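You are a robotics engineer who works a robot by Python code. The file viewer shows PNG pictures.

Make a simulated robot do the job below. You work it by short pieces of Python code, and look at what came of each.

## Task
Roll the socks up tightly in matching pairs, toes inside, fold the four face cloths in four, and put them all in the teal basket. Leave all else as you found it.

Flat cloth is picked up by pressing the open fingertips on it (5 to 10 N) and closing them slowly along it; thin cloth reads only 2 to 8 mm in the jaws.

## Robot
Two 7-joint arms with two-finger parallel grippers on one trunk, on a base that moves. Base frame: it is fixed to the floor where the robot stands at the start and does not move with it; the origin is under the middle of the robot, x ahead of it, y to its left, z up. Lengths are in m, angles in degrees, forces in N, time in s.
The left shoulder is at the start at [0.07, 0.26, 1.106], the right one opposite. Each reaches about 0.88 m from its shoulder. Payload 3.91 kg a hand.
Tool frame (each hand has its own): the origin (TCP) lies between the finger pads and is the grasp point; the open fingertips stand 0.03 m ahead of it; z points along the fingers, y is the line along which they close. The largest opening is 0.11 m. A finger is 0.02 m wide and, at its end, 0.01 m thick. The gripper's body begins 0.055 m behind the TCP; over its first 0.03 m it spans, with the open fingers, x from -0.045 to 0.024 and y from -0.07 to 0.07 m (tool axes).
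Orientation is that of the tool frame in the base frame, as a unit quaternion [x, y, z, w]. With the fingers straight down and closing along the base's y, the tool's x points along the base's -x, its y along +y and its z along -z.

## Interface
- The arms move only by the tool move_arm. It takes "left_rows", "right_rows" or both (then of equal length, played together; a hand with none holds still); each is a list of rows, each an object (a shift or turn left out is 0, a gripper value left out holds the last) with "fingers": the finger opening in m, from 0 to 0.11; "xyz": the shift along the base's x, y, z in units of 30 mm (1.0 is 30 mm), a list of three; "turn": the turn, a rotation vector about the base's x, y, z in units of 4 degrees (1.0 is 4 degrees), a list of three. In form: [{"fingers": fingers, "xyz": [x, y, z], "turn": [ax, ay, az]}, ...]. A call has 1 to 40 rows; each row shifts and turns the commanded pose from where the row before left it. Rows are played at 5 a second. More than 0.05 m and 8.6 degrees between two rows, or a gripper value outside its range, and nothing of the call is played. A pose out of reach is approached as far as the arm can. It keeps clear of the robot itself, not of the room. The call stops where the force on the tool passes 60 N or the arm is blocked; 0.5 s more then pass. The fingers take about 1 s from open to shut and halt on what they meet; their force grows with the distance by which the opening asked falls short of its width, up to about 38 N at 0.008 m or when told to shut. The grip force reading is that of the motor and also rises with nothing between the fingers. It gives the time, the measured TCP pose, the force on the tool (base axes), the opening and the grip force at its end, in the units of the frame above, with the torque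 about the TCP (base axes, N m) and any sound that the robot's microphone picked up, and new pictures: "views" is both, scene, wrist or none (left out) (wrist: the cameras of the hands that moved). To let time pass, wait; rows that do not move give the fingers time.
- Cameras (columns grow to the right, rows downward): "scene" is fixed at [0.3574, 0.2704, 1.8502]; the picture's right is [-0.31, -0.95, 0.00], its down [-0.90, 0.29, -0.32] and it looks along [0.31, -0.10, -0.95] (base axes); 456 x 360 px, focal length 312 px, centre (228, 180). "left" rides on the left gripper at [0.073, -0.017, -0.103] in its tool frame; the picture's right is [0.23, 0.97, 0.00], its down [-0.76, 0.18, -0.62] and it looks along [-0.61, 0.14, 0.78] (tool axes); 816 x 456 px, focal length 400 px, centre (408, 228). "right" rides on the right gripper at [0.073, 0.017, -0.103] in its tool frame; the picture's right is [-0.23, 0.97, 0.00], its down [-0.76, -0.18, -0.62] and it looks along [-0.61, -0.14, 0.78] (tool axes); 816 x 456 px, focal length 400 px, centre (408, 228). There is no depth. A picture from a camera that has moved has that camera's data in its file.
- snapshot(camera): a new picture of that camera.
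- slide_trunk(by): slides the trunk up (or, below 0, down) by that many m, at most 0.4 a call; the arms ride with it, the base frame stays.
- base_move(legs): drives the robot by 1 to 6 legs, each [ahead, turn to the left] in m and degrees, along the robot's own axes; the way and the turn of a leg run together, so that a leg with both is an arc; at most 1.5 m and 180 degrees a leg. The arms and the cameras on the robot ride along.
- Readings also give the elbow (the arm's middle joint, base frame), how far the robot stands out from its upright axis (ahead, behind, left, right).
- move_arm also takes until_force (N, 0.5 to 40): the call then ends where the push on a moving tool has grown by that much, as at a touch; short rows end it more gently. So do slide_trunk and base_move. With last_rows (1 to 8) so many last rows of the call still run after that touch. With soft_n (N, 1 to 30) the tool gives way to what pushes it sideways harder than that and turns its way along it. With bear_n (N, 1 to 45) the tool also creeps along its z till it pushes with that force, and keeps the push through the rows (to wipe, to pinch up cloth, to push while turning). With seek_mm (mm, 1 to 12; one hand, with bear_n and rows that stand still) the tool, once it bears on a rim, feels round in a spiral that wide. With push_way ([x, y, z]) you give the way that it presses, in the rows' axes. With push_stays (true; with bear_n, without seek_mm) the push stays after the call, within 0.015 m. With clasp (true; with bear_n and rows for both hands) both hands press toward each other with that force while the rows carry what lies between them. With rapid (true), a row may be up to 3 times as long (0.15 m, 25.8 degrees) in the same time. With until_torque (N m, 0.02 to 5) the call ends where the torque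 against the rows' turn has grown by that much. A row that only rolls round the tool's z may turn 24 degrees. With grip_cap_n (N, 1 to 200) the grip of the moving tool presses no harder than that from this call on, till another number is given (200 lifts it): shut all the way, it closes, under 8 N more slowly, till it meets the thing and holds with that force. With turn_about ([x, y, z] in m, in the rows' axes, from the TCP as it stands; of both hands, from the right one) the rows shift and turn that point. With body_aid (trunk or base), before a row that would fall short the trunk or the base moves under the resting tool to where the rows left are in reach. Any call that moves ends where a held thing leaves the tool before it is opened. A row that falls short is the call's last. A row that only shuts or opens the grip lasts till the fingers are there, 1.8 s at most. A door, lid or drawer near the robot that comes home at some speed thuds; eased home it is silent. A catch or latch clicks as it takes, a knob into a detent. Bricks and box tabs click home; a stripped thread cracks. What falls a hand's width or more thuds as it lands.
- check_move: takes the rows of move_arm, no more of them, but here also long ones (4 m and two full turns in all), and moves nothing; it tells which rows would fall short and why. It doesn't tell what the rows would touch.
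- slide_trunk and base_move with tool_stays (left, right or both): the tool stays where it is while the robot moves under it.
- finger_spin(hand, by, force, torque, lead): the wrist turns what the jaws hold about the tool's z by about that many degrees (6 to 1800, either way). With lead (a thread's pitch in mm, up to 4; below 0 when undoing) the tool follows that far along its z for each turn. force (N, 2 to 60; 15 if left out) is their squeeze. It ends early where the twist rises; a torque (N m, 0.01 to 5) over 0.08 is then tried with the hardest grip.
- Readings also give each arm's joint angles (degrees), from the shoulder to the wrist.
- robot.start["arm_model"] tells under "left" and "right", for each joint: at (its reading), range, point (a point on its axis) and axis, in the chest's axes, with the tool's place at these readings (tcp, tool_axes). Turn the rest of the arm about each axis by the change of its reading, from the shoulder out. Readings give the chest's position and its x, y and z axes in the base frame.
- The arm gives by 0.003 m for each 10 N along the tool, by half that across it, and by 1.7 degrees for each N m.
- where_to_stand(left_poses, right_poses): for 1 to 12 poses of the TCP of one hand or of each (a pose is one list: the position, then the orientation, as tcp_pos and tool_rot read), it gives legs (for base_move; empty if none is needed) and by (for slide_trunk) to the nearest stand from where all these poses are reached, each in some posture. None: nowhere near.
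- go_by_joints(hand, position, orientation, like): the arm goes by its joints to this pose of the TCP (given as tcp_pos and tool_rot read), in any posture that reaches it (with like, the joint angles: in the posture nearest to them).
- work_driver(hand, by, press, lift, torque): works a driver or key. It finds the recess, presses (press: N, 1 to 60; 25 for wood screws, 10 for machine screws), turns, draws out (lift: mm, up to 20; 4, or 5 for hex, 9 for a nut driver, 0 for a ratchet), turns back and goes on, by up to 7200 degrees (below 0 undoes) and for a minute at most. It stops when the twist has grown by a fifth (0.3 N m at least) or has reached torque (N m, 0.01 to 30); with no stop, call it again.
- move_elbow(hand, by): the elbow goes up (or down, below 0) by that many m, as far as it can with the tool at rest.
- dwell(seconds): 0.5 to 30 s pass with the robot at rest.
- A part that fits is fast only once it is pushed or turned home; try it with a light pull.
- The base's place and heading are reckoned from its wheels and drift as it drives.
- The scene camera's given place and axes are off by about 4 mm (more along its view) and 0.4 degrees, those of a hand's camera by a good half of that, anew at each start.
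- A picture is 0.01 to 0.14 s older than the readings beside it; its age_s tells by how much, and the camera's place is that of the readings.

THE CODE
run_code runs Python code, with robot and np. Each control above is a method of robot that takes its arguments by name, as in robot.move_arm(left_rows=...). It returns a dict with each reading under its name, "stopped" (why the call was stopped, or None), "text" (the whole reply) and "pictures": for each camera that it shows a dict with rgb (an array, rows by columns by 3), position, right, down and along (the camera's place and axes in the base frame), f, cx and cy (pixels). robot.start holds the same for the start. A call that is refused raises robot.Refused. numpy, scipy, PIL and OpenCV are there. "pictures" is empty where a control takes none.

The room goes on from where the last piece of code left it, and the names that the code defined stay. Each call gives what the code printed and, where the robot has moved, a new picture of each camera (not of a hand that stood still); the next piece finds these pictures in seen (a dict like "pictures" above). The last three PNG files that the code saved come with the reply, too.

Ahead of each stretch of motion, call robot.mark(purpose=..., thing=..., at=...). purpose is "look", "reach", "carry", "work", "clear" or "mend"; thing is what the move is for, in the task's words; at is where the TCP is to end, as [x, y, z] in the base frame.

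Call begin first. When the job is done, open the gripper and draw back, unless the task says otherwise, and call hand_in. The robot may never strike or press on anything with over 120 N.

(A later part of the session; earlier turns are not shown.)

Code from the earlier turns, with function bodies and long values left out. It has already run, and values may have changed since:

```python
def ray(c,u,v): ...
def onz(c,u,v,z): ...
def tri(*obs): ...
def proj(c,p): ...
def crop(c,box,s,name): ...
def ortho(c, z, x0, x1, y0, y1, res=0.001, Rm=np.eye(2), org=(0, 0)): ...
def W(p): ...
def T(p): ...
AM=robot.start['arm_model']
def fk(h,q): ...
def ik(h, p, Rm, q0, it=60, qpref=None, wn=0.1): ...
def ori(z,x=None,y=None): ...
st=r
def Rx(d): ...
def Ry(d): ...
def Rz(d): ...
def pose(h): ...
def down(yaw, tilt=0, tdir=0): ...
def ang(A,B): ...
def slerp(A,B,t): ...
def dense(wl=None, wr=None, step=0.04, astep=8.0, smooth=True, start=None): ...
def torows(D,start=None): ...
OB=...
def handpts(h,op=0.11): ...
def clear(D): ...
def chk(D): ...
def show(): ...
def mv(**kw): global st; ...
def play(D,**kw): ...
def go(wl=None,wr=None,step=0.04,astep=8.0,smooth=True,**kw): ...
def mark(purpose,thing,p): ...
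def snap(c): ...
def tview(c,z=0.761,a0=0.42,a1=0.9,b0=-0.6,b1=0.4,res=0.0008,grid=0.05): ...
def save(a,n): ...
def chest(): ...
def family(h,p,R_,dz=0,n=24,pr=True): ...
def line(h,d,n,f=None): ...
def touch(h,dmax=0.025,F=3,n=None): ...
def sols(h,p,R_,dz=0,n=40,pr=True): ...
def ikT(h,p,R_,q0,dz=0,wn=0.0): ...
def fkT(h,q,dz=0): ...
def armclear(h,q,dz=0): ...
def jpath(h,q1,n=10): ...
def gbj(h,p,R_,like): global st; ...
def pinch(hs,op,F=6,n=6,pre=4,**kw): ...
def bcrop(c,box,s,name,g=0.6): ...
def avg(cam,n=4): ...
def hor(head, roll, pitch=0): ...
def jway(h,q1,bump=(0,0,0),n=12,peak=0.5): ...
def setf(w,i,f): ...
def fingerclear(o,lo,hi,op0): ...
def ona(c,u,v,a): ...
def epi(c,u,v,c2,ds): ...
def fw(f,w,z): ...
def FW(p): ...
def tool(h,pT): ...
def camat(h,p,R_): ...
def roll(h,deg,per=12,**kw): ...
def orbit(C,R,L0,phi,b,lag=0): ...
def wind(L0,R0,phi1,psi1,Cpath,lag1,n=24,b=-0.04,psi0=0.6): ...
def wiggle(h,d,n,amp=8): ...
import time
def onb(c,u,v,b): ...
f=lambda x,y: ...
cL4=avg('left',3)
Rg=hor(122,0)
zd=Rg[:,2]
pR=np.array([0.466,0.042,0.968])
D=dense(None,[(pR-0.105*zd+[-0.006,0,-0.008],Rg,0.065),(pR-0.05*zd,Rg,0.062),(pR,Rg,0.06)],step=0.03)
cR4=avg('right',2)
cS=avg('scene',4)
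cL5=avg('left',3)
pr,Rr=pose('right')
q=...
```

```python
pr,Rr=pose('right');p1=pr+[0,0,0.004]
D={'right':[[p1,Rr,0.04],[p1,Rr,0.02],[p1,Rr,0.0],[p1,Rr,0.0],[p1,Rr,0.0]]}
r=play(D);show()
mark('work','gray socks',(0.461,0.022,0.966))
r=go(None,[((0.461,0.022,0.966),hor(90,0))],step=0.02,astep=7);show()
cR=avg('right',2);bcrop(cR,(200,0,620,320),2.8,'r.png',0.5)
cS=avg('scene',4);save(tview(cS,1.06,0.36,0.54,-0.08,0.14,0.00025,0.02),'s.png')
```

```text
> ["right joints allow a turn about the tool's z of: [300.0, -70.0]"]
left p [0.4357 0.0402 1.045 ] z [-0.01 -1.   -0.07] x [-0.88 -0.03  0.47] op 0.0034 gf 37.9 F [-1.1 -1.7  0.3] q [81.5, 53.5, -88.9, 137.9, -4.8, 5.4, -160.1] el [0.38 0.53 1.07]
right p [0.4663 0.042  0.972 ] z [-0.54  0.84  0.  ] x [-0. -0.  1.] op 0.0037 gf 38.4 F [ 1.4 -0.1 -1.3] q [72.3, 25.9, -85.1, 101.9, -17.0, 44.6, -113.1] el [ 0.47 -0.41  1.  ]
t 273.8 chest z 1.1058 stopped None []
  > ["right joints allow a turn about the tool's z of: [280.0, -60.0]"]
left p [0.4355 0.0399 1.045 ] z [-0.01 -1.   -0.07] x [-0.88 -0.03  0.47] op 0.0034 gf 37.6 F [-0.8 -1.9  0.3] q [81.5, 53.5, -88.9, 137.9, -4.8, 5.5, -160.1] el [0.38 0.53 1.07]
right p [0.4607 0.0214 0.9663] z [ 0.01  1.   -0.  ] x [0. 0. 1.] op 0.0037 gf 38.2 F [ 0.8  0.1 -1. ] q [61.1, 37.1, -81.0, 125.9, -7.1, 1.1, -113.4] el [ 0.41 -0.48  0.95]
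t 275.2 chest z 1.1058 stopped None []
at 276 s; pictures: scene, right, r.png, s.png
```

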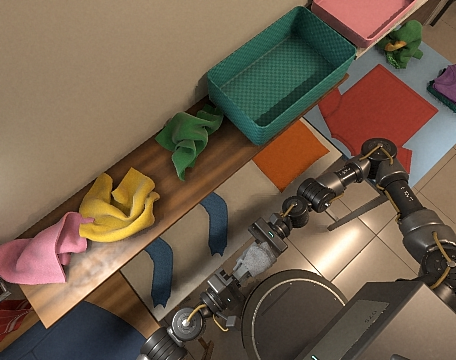

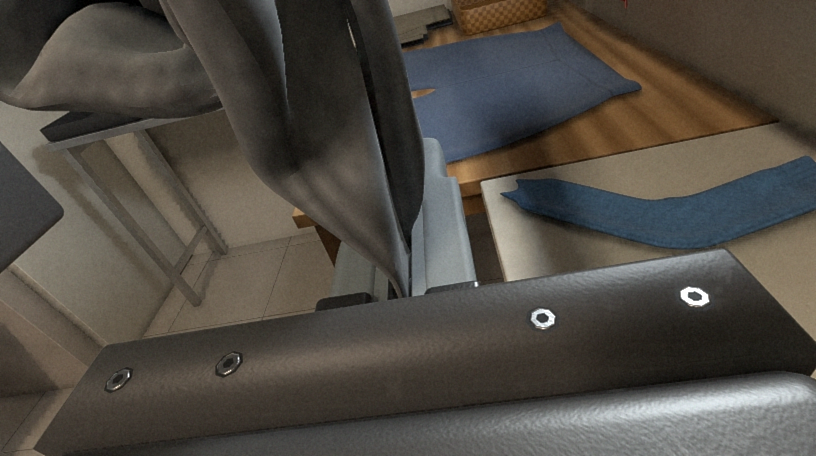

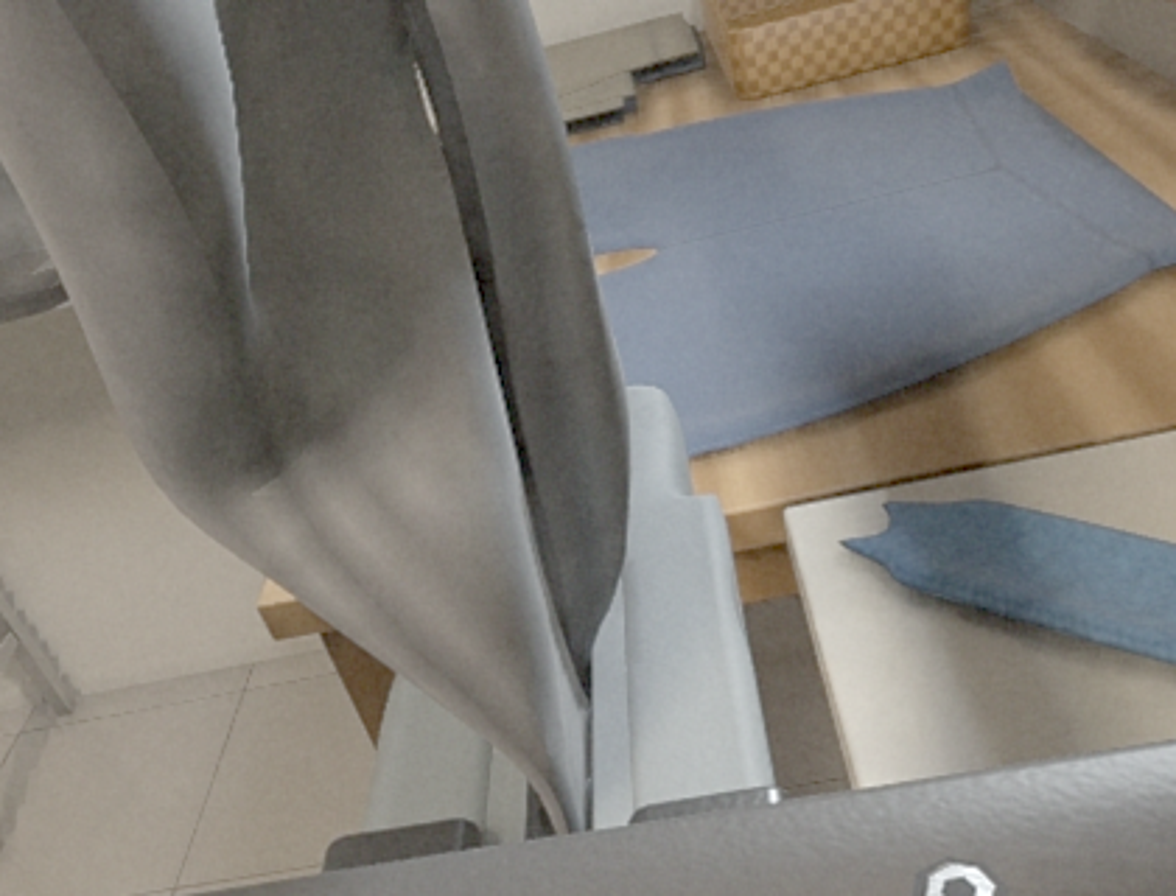

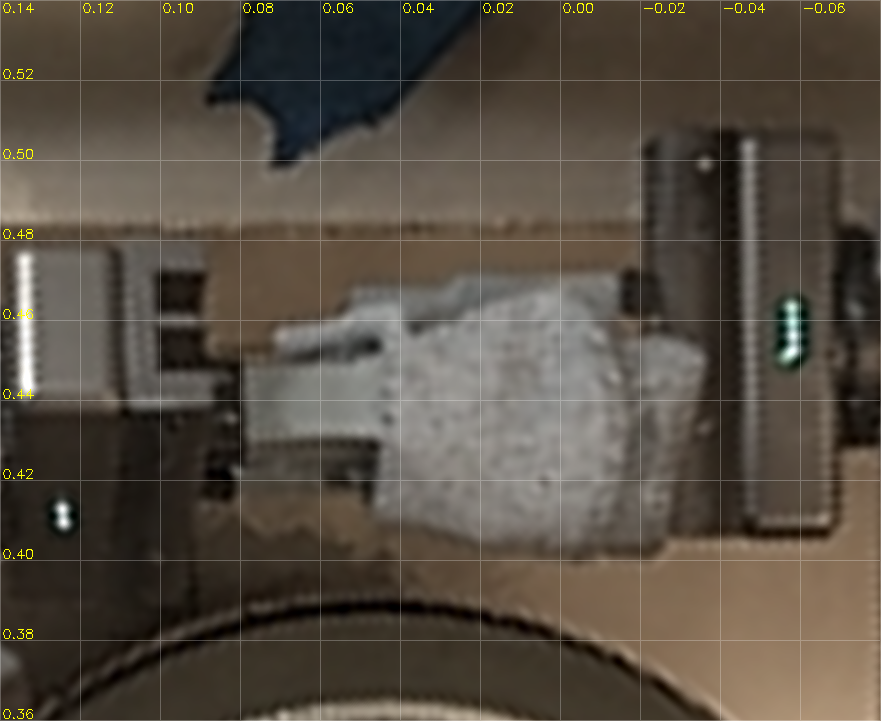

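```python
def F(h): return T(st[h+'_wrist_force']).round(1)
def still(h,n=3): return [{} for _ in range(n)]
r=mv(right_rows=line('right',(-0.002,-0.012,-0.014),3)+[{'xyz':[0,0,0]}]*3);show()
cR=avg('right',2);bcrop(cR,(0,0,620,320),2,'r.png',0.5)
```

```text
> ["right joints allow a turn about the tool's z of: [290.0, -50.0]"]
left p [0.4357 0.0399 1.0445] z [-0.01 -1.   -0.07] x [-0.88 -0.03  0.47] op 0.0034 gf 38.3 F [-0.8 -2.3 -1.4] q [81.4, 53.5, -88.9, 137.9, -4.8, 5.4, -160.1] el [0.38 0.53 1.07]
right p [0.459  0.0106 0.9523] z [ 0.  1. -0.] x [0. 0. 1.] op 0.0037 gf 37.5 F [0.9 0.5 0.8] q [60.2, 38.9, -82.9, 125.7, -5.5, 3.2, -115.4] el [ 0.4  -0.49  0.95]
t 277.1 chest z 1.1063 stopped None []
at 277 s; pictures: scene, right, r.png
```

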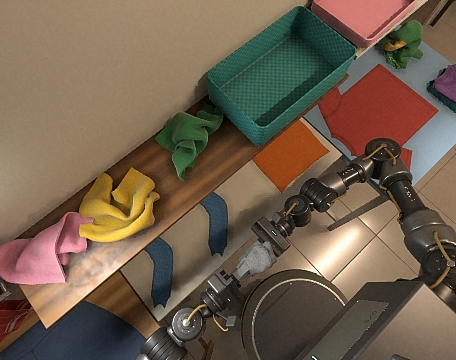

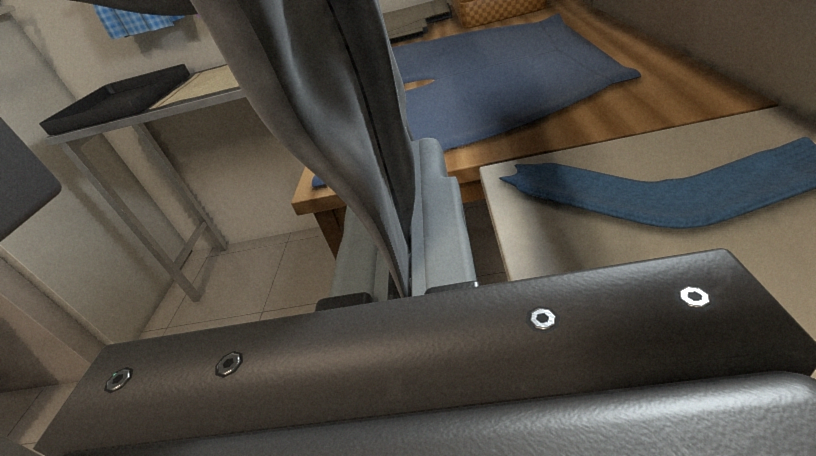

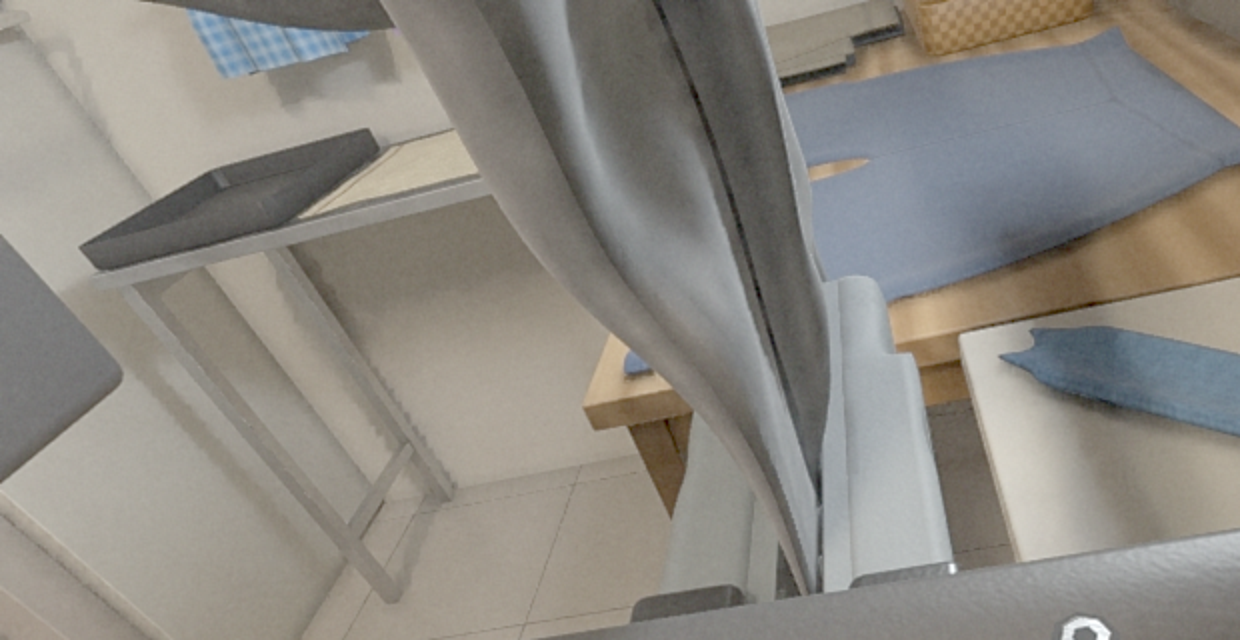

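```python
def orb(th,ph,lag,C,L0,R0,bR,roll0,bL=0.04,pit=4):
    # LEFT = spindle at C=(a,z); RIGHT holds the cuffs
    Rr_=hor(90,th-lag);corner=np.array([C[0],bR,C[1]])+Ry(th)@np.array([R0,0,-(L0-0.01-R0*np.radians(ph))])
    return (np.array([C[0],bL,C[1]]),hor(-90,roll0-(th-ph),pit)),(corner-0.01*Rr_[:,0],Rr_)
def orbpath(keys,L0,R0,roll0,n=3,**kw):
    from scipy.interpolate import PchipInterpolator as P
    K=np.array(keys,float);f_=P(K[:,0],K[:,1:]);wl=[];wr=[]
    return lambda th:orb(th,*f_(th)[:2],f_(th)[2:4],L0,R0,f_(th)[4],roll0,**kw)
#        th  ph  lag  Ca    Cz    bR
keys=[(0,0,0,0.4357,1.0445,0.0106),(90,85,5,0.472,1.0,0.008),(170,140,15,0.46,0.965,0.006),(250,160,32,0.44,0.955,0.006),(330,160,50,0.435,0.955,0.006)]
fo=orbpath(keys,0.091,0.022,62)
ths=np.arange(10,171,10);wl=[fo(t)[0] for t in ths];wr=[fo(t)[1] for t in ths]
print(fo(0)[1][0],[w[0].round(3) for w in wr[::4]])
D=dense(wl,wr,step=0.03,astep=8.3,smooth=False);chk(D)
ths=np.arange(10,331,10);Dall=dense([fo(t)[0] for t in ths],[fo(t)[1] for t in ths],step=0.03,astep=8.3,smooth=False);chk(Dall)
```

```text
[0.4577 0.0106 0.9535] [array([0.449, 0.01 , 0.95 ]), array([0.423, 0.009, 0.956]), array([0.414, 0.008, 0.977]), array([0.417, 0.007, 0.991]), array([0.429, 0.006, 0.997])]
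rows 19 clear {} | every row is in reach
rows 37 clear {} | every row is in reach
at 277 s; pictures: scene
```

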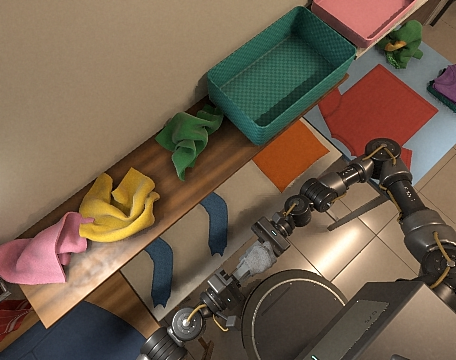

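```python
mark('work','gray socks',wr[-1][0])
r=play(D,);show()
cR=avg('right',2);bcrop(cR,(0,0,816,330),1.6,'r.png',0.5)
cL=avg('left',2);bcrop(cL,(200,0,650,330),2.5,'l.png',0.6)
```

```text
> ["left joints allow a turn about the tool's z of: [20.0, -310.0]", "right joints allow a turn about the tool's z of: [120.0, -210.0]"]
left p [0.4606 0.0398 0.9665] z [ 0.   -1.   -0.06] x [-0.53 -0.05  0.85] op 0.0034 gf 38.4 F [-1.  -1.6  3.6] q [72.6, 51.4, -94.3, 129.4, -0.8, 10.8, -143.0] el [0.38 0.52 1.03]
right p [0.4292 0.0058 0.9958] z [-0.01  1.   -0.  ] x [ 0.42  0.   -0.91] op 0.0037 gf 37.7 F [ 0.3  0.3 -4.4] q [63.9, 40.4, -81.0, 134.0, -7.0, -3.0, 45.2] el [ 0.41 -0.49  0.97]
t 281.4 chest z 1.1061 stopped None []
at 281 s; pictures: scene, right, left, r.png, l.png
```

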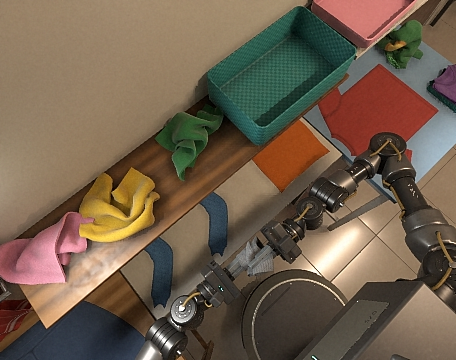

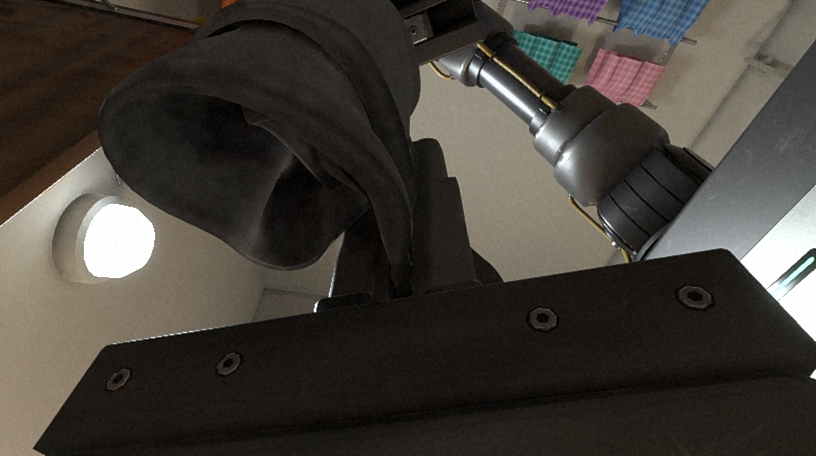

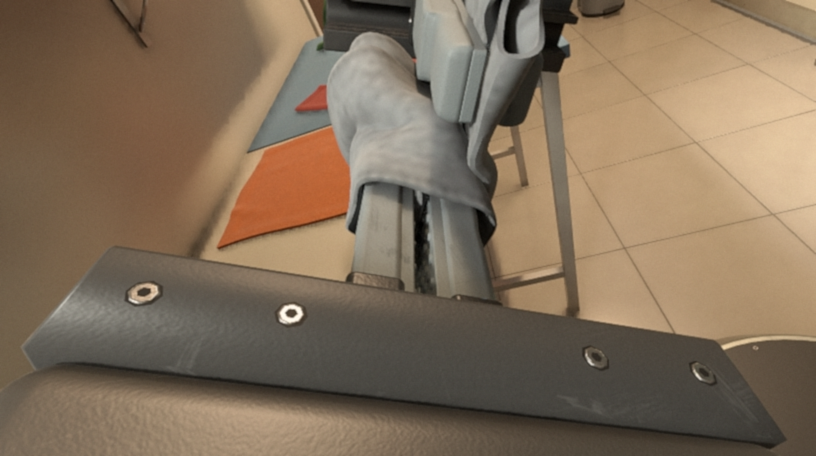

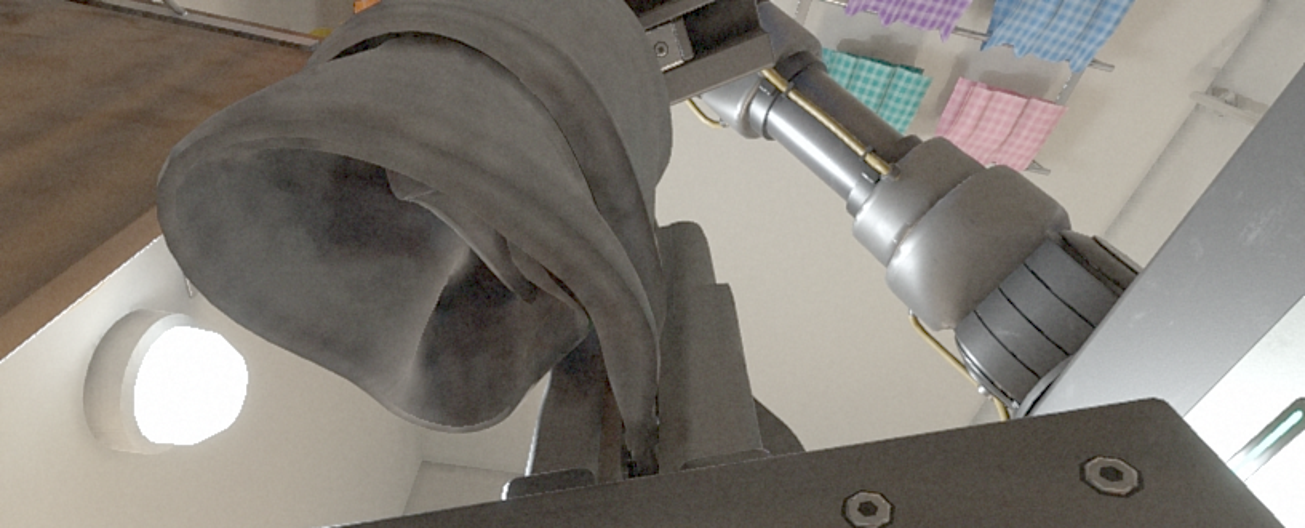

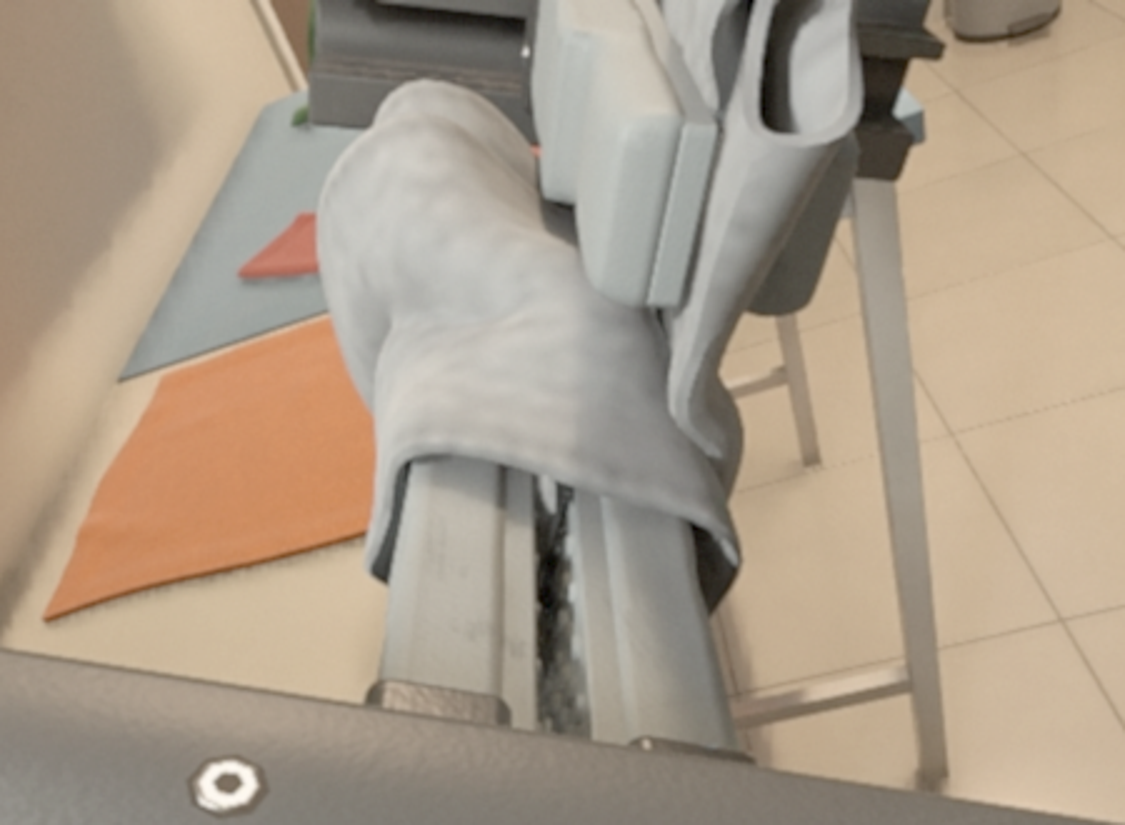

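```python
keys=[(0,0,0,0.4357,1.0445,0.0106),(90,85,5,0.472,1.0,0.008),(170,140,15,0.46,0.965,0.006),(250,153,32,0.442,0.955,0.006),(335,155,52,0.435,0.955,0.006)]
ths=np.linspace(170,335,17)[1:];W_=[orbpath(keys,0.091-0.006*min(1,(t-170)/100),0.022,62)(t) for t in ths]
D=dense([w[0] for w in W_],[w[1] for w in W_],step=0.03,astep=8.3,smooth=False);chk(D)
mark('work','gray socks',W_[-1][1][0])
r=play(D);show()
cR=avg('right',2);bcrop(cR,(0,0,816,330),1.6,'r.png',0.5)
cL=avg('left',2);bcrop(cL,(150,0,650,330),2.5,'l.png',0.6)
cS=avg('scene',4);save(tview(cS,0.97,0.36,0.54,-0.08,0.14,0.00025,0.02),'s.png')
```

```text
rows 19 clear {} | every row is in reach
  > ["left joints allow a turn about the tool's z of: [170.0, -160.0]", "right joints allow a turn about the tool's z of: [0.0, -340.0]"]
left p [0.4338 0.0398 0.9543] z [-0.01 -1.   -0.07] x [ 0.89  0.02 -0.46] op 0.0034 gf 38.2 F [-1.3 -1.7 -1.2] q [69.7, 52.4, -94.6, 133.1, -0.9, 8.3, 3.7] el [0.37 0.53 1.01]
right p [0.4718 0.0055 0.9494] z [-0.  1. -0.] x [-0.97 -0.    0.22] op 0.0037 gf 38.0 F [ 1.2 -0.4  0.7] q [60.0, 39.2, -81.3, 123.2, -7.0, 6.3, 167.7] el [ 0.4  -0.49  0.95]
t 285.8 chest z 1.1052 stopped None []
at 287 s; pictures: scene, right, left, r.png, l.png, s.png
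```

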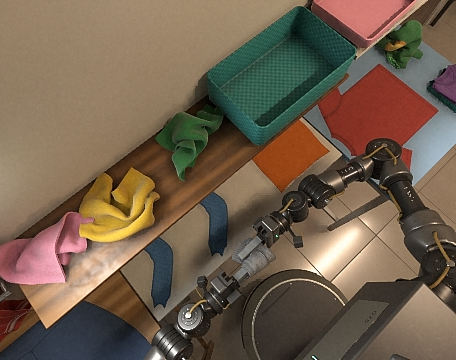

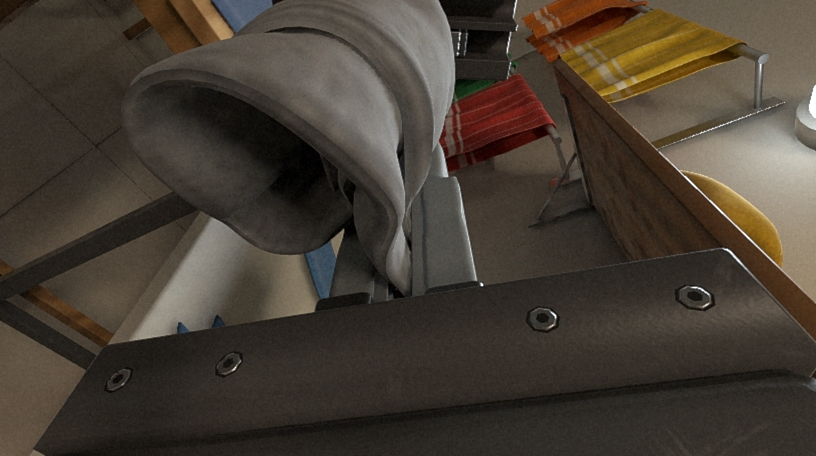

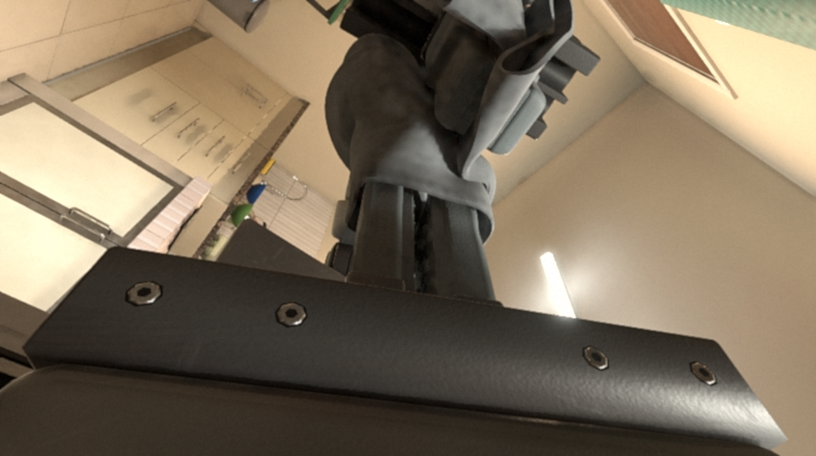

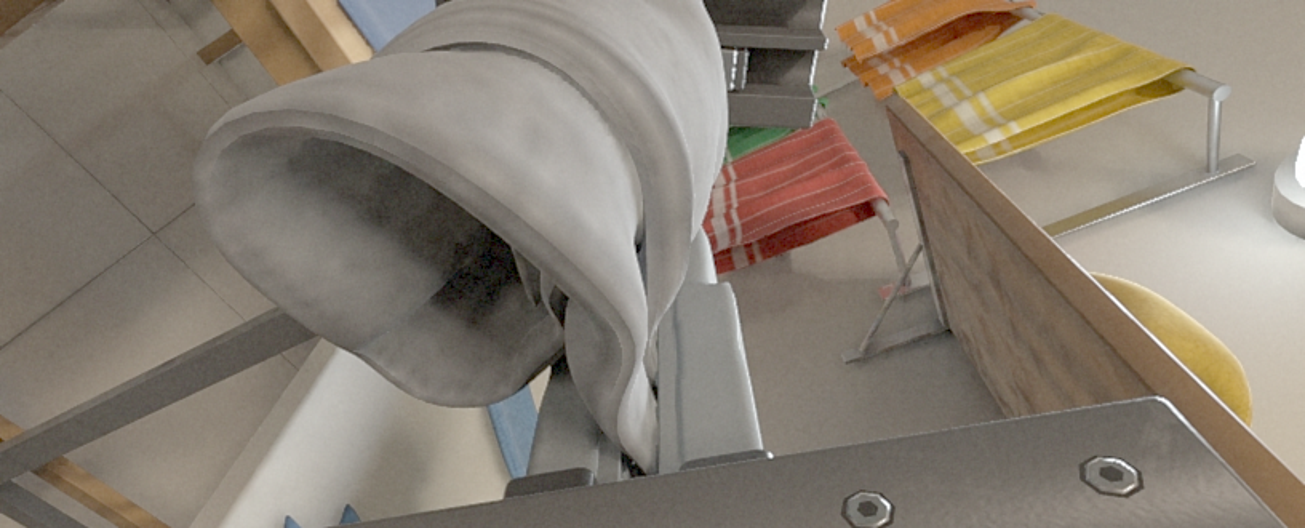

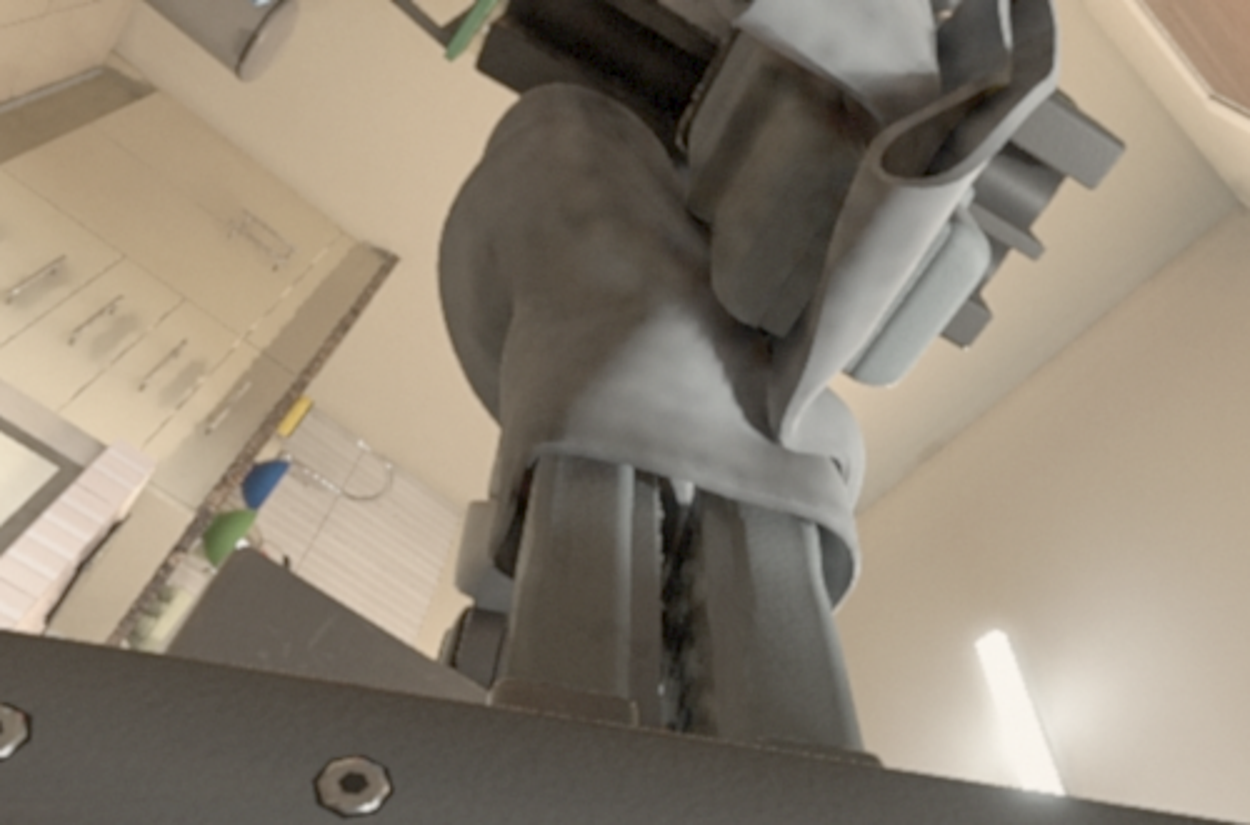

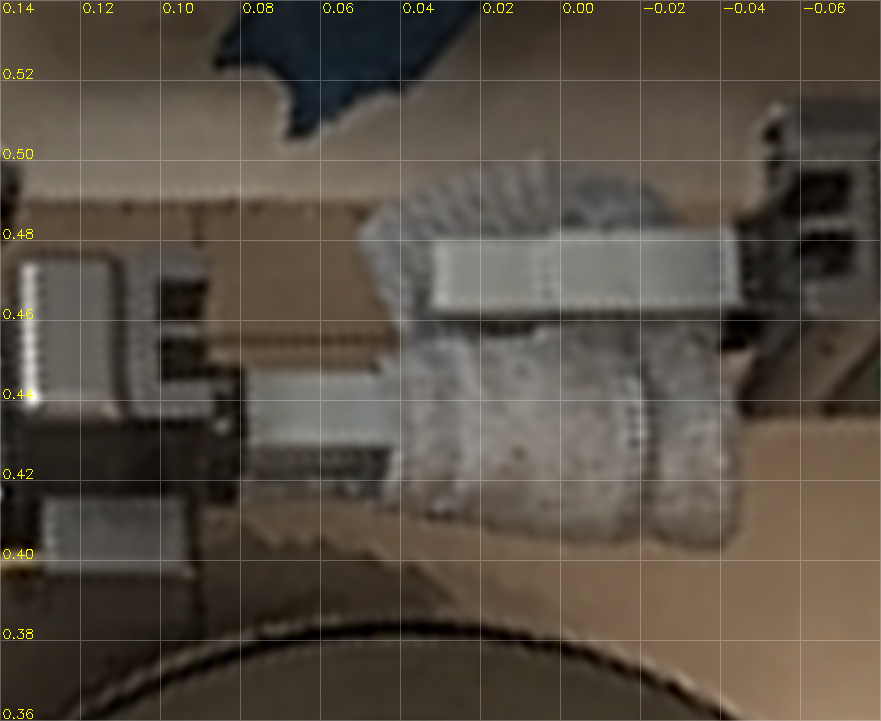

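```python
print(np.array(AM['right']['range']).round(0).tolist())
q0=st['right_joint angles']
for rl in (180,0):
  for pit in (35,50,65,90):
    q=np.array(q0)
    for t in np.linspace(0,1,15)[1:]:
        q,e,er=ikT('right',(0.435,-0.06*(1-t)-0.003,0.955),hor(90,283+(rl-283)*t,pit*t),q)
    print(rl,pit,q.round(0),round(e,4),round(er,1),fkT('right',q)[2][3].round(2),armclear('right',q))
# basket
cS=avg('scene',8);bcrop(cS,(195,0,375,160),6,'s.png',0.7)
```

```text
[[-66.0, 170.0], [-23.0, 147.0], [-147.0, 147.0], [2.0, 144.0], [-84.0, 84.0], [-115.0, 115.0], [-172.0, 172.0]]
180 35 [ 87.  33. -85. 135. -40.  -9.  97.] 0.0 0.0 [ 0.46 -0.45  1.09] {'table': 0.181, 'shelf': 0.09, 'wall': 0.312, 'wood': 0.36, 'blue': 0.269}
180 50 [ 98.  25. -88. 133. -51.  -4. 110.] 0.0 0.0 [ 0.48 -0.4   1.16] {'table': 0.176, 'shelf': 0.081, 'wall': 0.293, 'wood': 0.362, 'blue': 0.347}
180 65 [107.  16. -90. 128. -60.   5. 117.] 0.0 0.0 [ 0.49 -0.35  1.21] {'table': 0.172, 'shelf': 0.104, 'wall': 0.289, 'wood': 0.366, 'blue': 0.419}
180 90 [117.  -1. -96. 116. -72.  21. 119.] 0.0 0.0 [ 0.47 -0.24  1.27] {'table': 0.169, 'shelf': 0.131, 'wall': 0.307, 'wood': 0.376, 'blue': 0.52}
0 35 [ 86.  33. -83. 135. -41.  -9. -83.] 0.0 0.0 [ 0.46 -0.45  1.09] {'table': 0.181, 'shelf': 0.09, 'wall': 0.312, 'wood': 0.36, 'blue': 0.264}
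0 50 [ 97.  25. -86. 133. -53.  -4. -70.] 0.0 0.0 [ 0.48 -0.4   1.15] {'table': 0.176, 'shelf': 0.078, 'wall': 0.292, 'wood': 0.362, 'blue': 0.34}
0 65 [106.  16. -89. 128. -62.   5. -63.] 0.0 0.0 [ 0.49 -0.35  1.21] {'table': 0.172, 'shelf': 0.1, 'wall': 0.287, 'wood': 0.366, 'blue': 0.414}
0 90 [117.  -1. -97. 116. -71.  21. -61.] 0.0 0.0 [ 0.47 -0.24  1.28] {'table': 0.169, 'shelf': 0.131, 'wall': 0.308, 'wood': 0.376, 'blue': 0.522}
at 287 s; pictures: s.png
```

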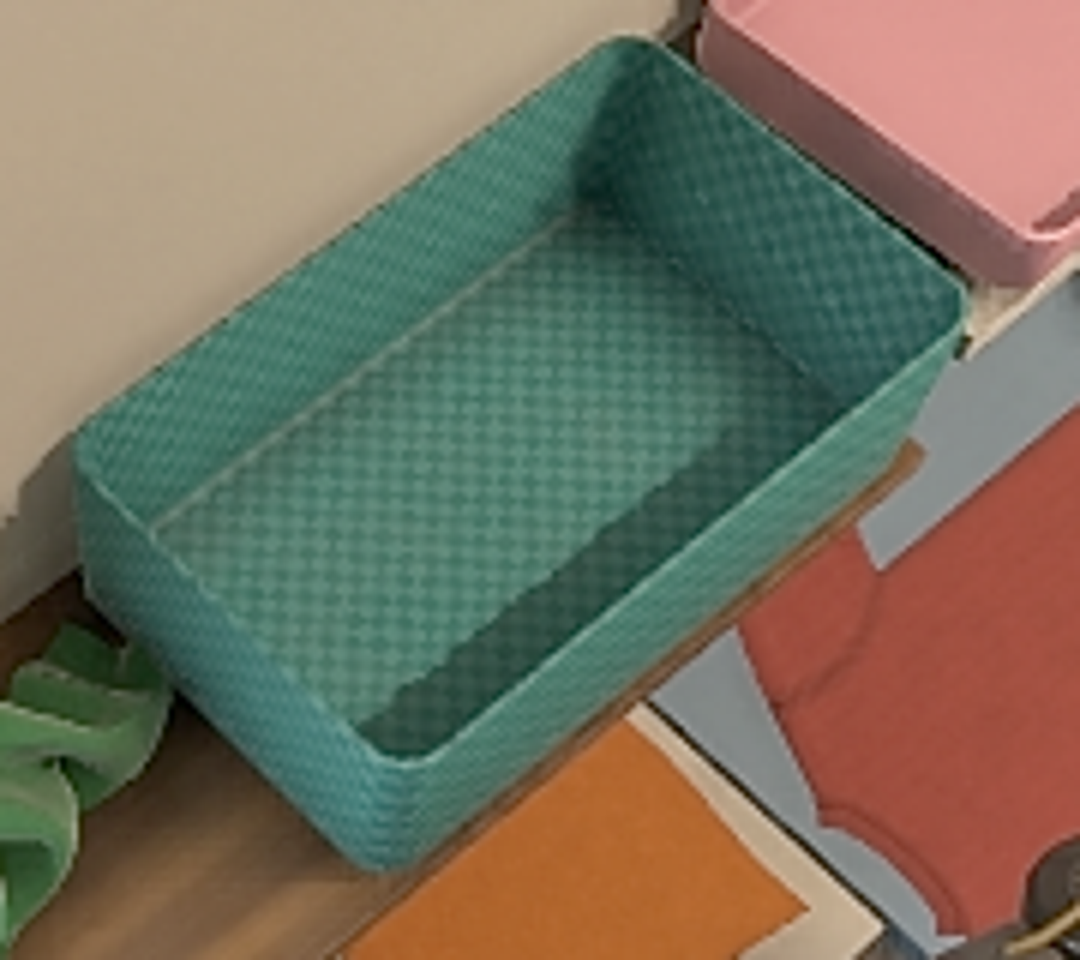

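```python
for n,u1,u2 in [('rim FL',(262.5,127),(85,97)),('rim BL',(207.5,74.2),(25,245)),('rim FR',(356,50),(208,7))]:
    p,e=tri((cS,*u1),(cL4,*u2));print(n,T(p).round(4),e)
for z in (1.21,1.22,1.23):
    print(z,[T(onz(cS,*u,z)).round(3)[:2] for u in [(205.8,74.2),(300,3.3),(358.3,50),(262.5,130)]])
print('floor',[T(onz(cS,195+x/6,y/6,1.108)).round(3)[:2] for x,y in [(155,530),(585,200),(840,405),(378,882),(85,600)]])
```

```text
rim FL [ 0.6439 -0.1901  1.1988] [0.0043, 0.0043]
rim BL [ 0.8438 -0.1856  1.2003] [0.0004, 0.0004]
rim FR [ 0.6481 -0.5194  1.2002] [0.0016, 0.0016]
1.21 [array([ 0.841, -0.178]), array([ 0.848, -0.514]), array([ 0.642, -0.514]), array([ 0.638, -0.177])]
1.22 [array([ 0.834, -0.173]), array([ 0.841, -0.504]), array([ 0.639, -0.504]), array([ 0.635, -0.173])]
1.23 [array([ 0.828, -0.169]), array([ 0.835, -0.494]), array([ 0.636, -0.494]), array([ 0.632, -0.168])]
floor [array([ 0.841, -0.224]), array([ 0.846, -0.511]), array([ 0.679, -0.515]), array([ 0.642, -0.179]), array([ 0.834, -0.175])]
at 287 s; pictures: none, as the robot has not moved
```

```python
OB['basket']=([0.643,-0.523,1.10],[0.85,-0.182,1.20])
pl,Rl=pose('left');pr,Rr=pose('right')
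wr=[(pr+[0,0,0.004],None,0.012),(pr+[0,0,0.003],None,0.014),(pr+[0.004,-0.012,-0.02],None,None),(pr+[0.008,-0.05,-0.035],hor(90,280),None),(pr+[0.005,-0.10,-0.03],hor(90,270,5),0.03),
    ((0.45,-0.10,0.98),hor(90,215,35),0.07),((0.437,-0.055,1.03),hor(90,180,62),0.085)]
D=dense(None,wr,step=0.025,astep=8.3);chk(D)
mark('clear','gray socks cuffs',wr[-1][0])
r=play(D);show()
time.sleep(0.5)
cR=avg('right',2);bcrop(cR,(200,0,650,330),2.6,'r.png',0.55)
cL=avg('left',2);bcrop(cL,(200,0,650,330),2.6,'l.png',0.55)
cS=avg('scene',4);save(tview(cS,0.97,0.36,0.54,-0.08,0.14,0.00025,0.02),'s.png')
```

```text
rows 18 clear {} | every row is in reach
  > ["right joints allow a turn about the tool's z of: [50.0, -280.0]"]
left p [0.4338 0.0402 0.9544] z [-0.01 -1.   -0.07] x [ 0.89  0.02 -0.46] op 0.0034 gf 37.6 F [-0.6 -1.4 -0.3] q [69.8, 52.4, -94.5, 133.2, -0.9, 8.3, 3.7] el [0.37 0.53 1.01]
right p [ 0.4364 -0.0549  1.0299] z [ 0.    0.47 -0.88] x [ 0.01 -0.88 -0.47] op 0.085 gf 0.1 F [-0.3 -0.4  0.4] q [113.3, 27.6, -82.8, 131.3, -61.1, 17.2, 115.9] el [ 0.45 -0.42  1.25]
t 290.9 chest z 1.104 stopped None []
at 291 s; pictures: scene, right, r.png, l.png, s.png
```

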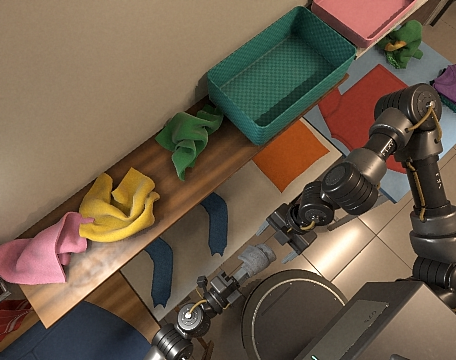

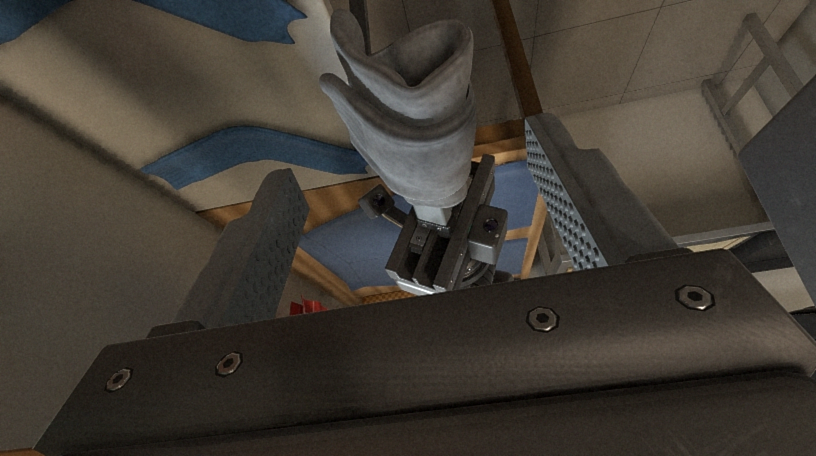

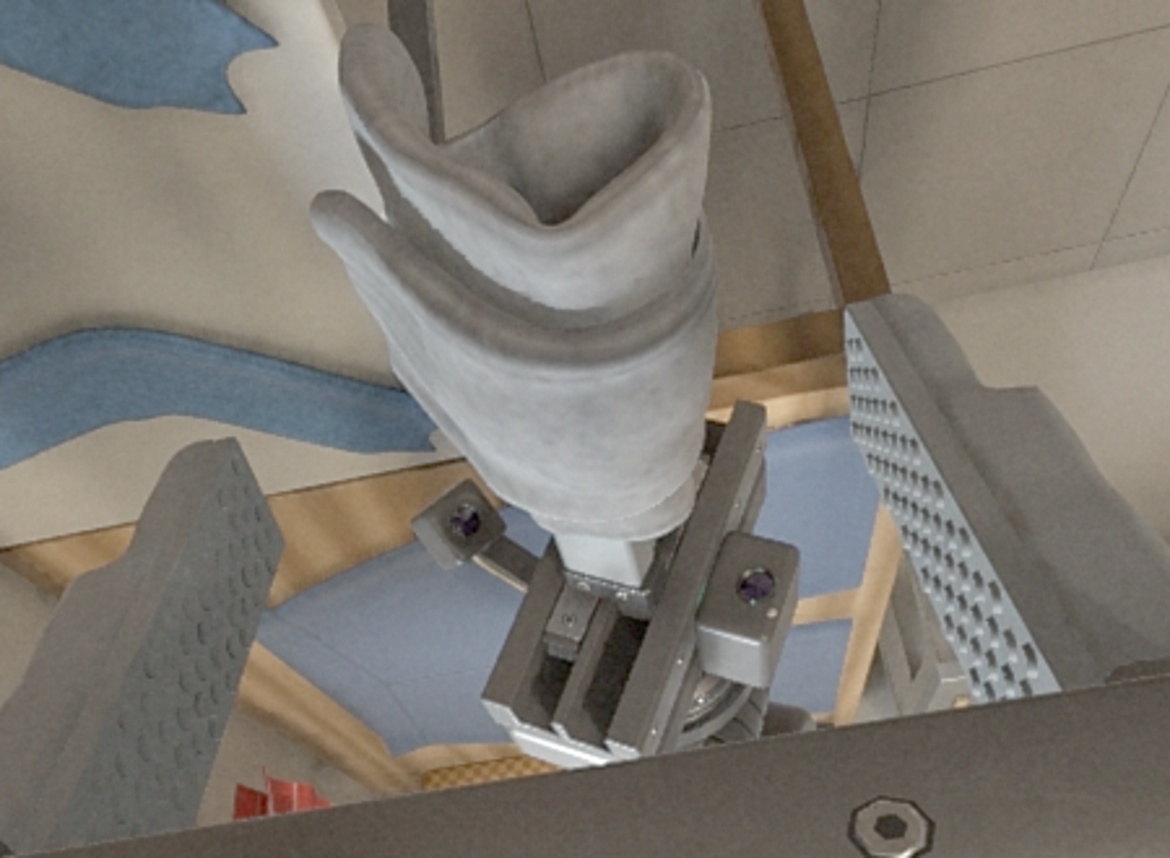

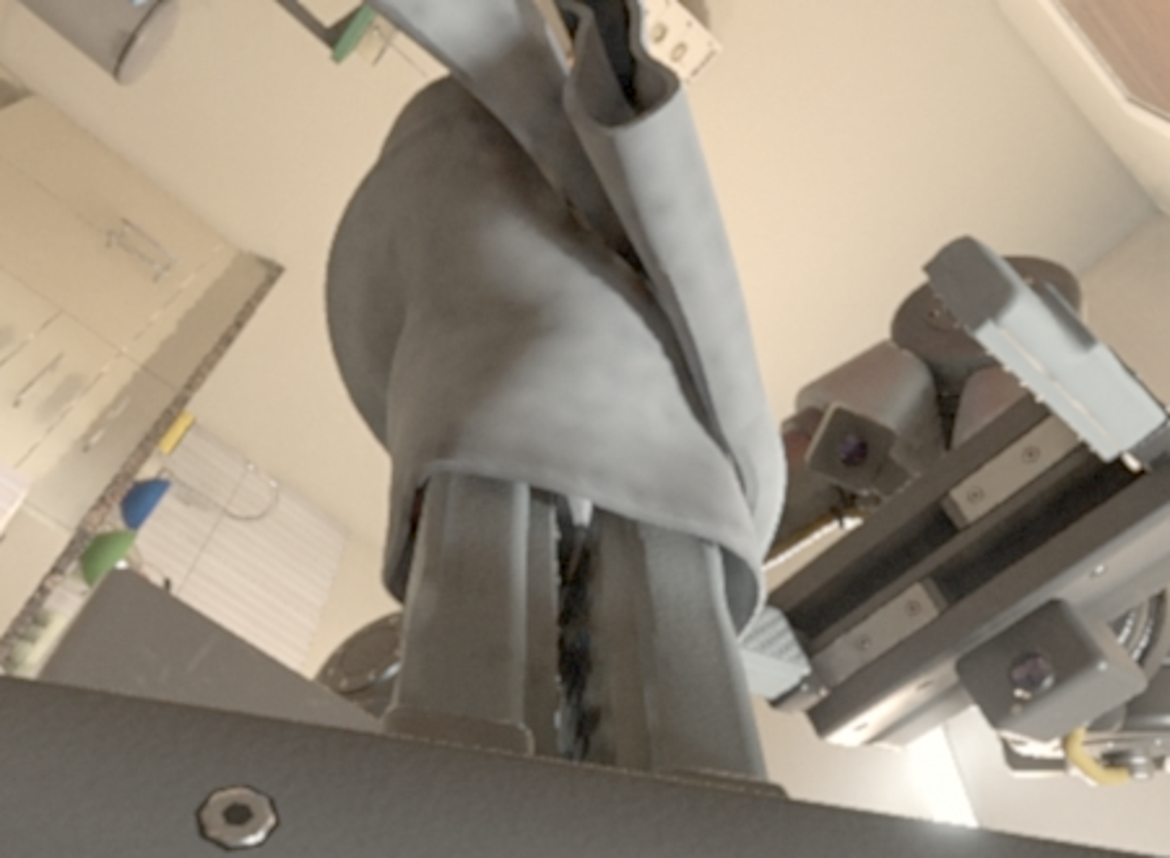

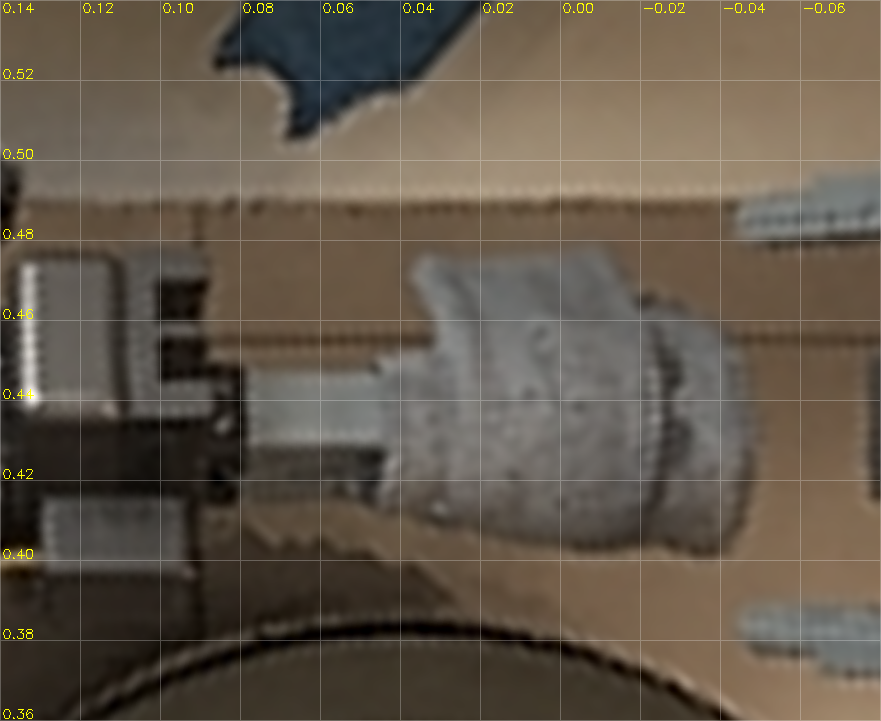

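```python
Rg=hor(90,180,80);pR=np.array([0.4345,-0.005,0.953])
D=dense(None,[((0.438,-0.018,1.01),hor(90,180,76),0.10),(pR+[0.002,0,0],Rg,0.10)],step=0.025);chk(D)
mark('reach','gray sock roll',pR)
r=play(D);show()
r=mv(right_rows=line('right',(-0.002,0,0),1,0.06)+[{'fingers':0.04},{'fingers':0.025},{'fingers':0.0},{'fingers':0.0},{'fingers':0.0}],grip_cap_n=15);show()
cR=avg('right',2);bcrop(cR,(200,0,650,330),2.6,'r.png',0.55)
cL=avg('left',2);bcrop(cL,(200,0,650,330),2.6,'l.png',0.55)
```

```text
rows 5 clear {} | every row is in reach
  > ["right joints allow a turn about the tool's z of: [50.0, -290.0]"]
left p [0.434  0.0397 0.9545] z [-0.01 -1.   -0.07] x [ 0.89  0.02 -0.46] op 0.0034 gf 38.1 F [-1.1 -1.8  0.6] q [69.6, 52.4, -94.6, 133.1, -0.9, 8.3, 3.5] el [0.37 0.53 1.01]
right p [ 0.4376 -0.0058  0.9522] z [-0.    0.18 -0.98] x [-0.01 -0.98 -0.18] op 0.1 gf 0.1 F [ 0.1 -0.6 -0.2] q [112.4, 6.7, -93.1, 121.4, -68.2, 14.1, 119.2] el [ 0.48 -0.29  1.25]
t 292.7 chest z 1.1054 stopped None []
  > ["right joints allow a turn about the tool's z of: [50.0, -290.0]"]
left p [0.4345 0.0419 0.9549] z [-0.   -1.   -0.06] x [ 0.88  0.03 -0.47] op 0.0037 gf 38.3 F [0.4 3.4 2.3] q [69.6, 52.7, -94.5, 133.1, -0.7, 8.5, 3.6] el [0.37 0.53 1.01]
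right p [ 0.4355 -0.0066  0.9521] z [ 0.    0.17 -0.98] x [-0.   -0.98 -0.17] op 0.0201 gf 10.0 F [-1.5 -5.5  0. ] q [112.4, 6.6, -92.8, 121.9, -68.5, 13.9, 119.6] el [ 0.48 -0.28  1.25]
t 300.2 chest z 1.1054 stopped None []
at 301 s; pictures: scene, right, r.png, l.png
```

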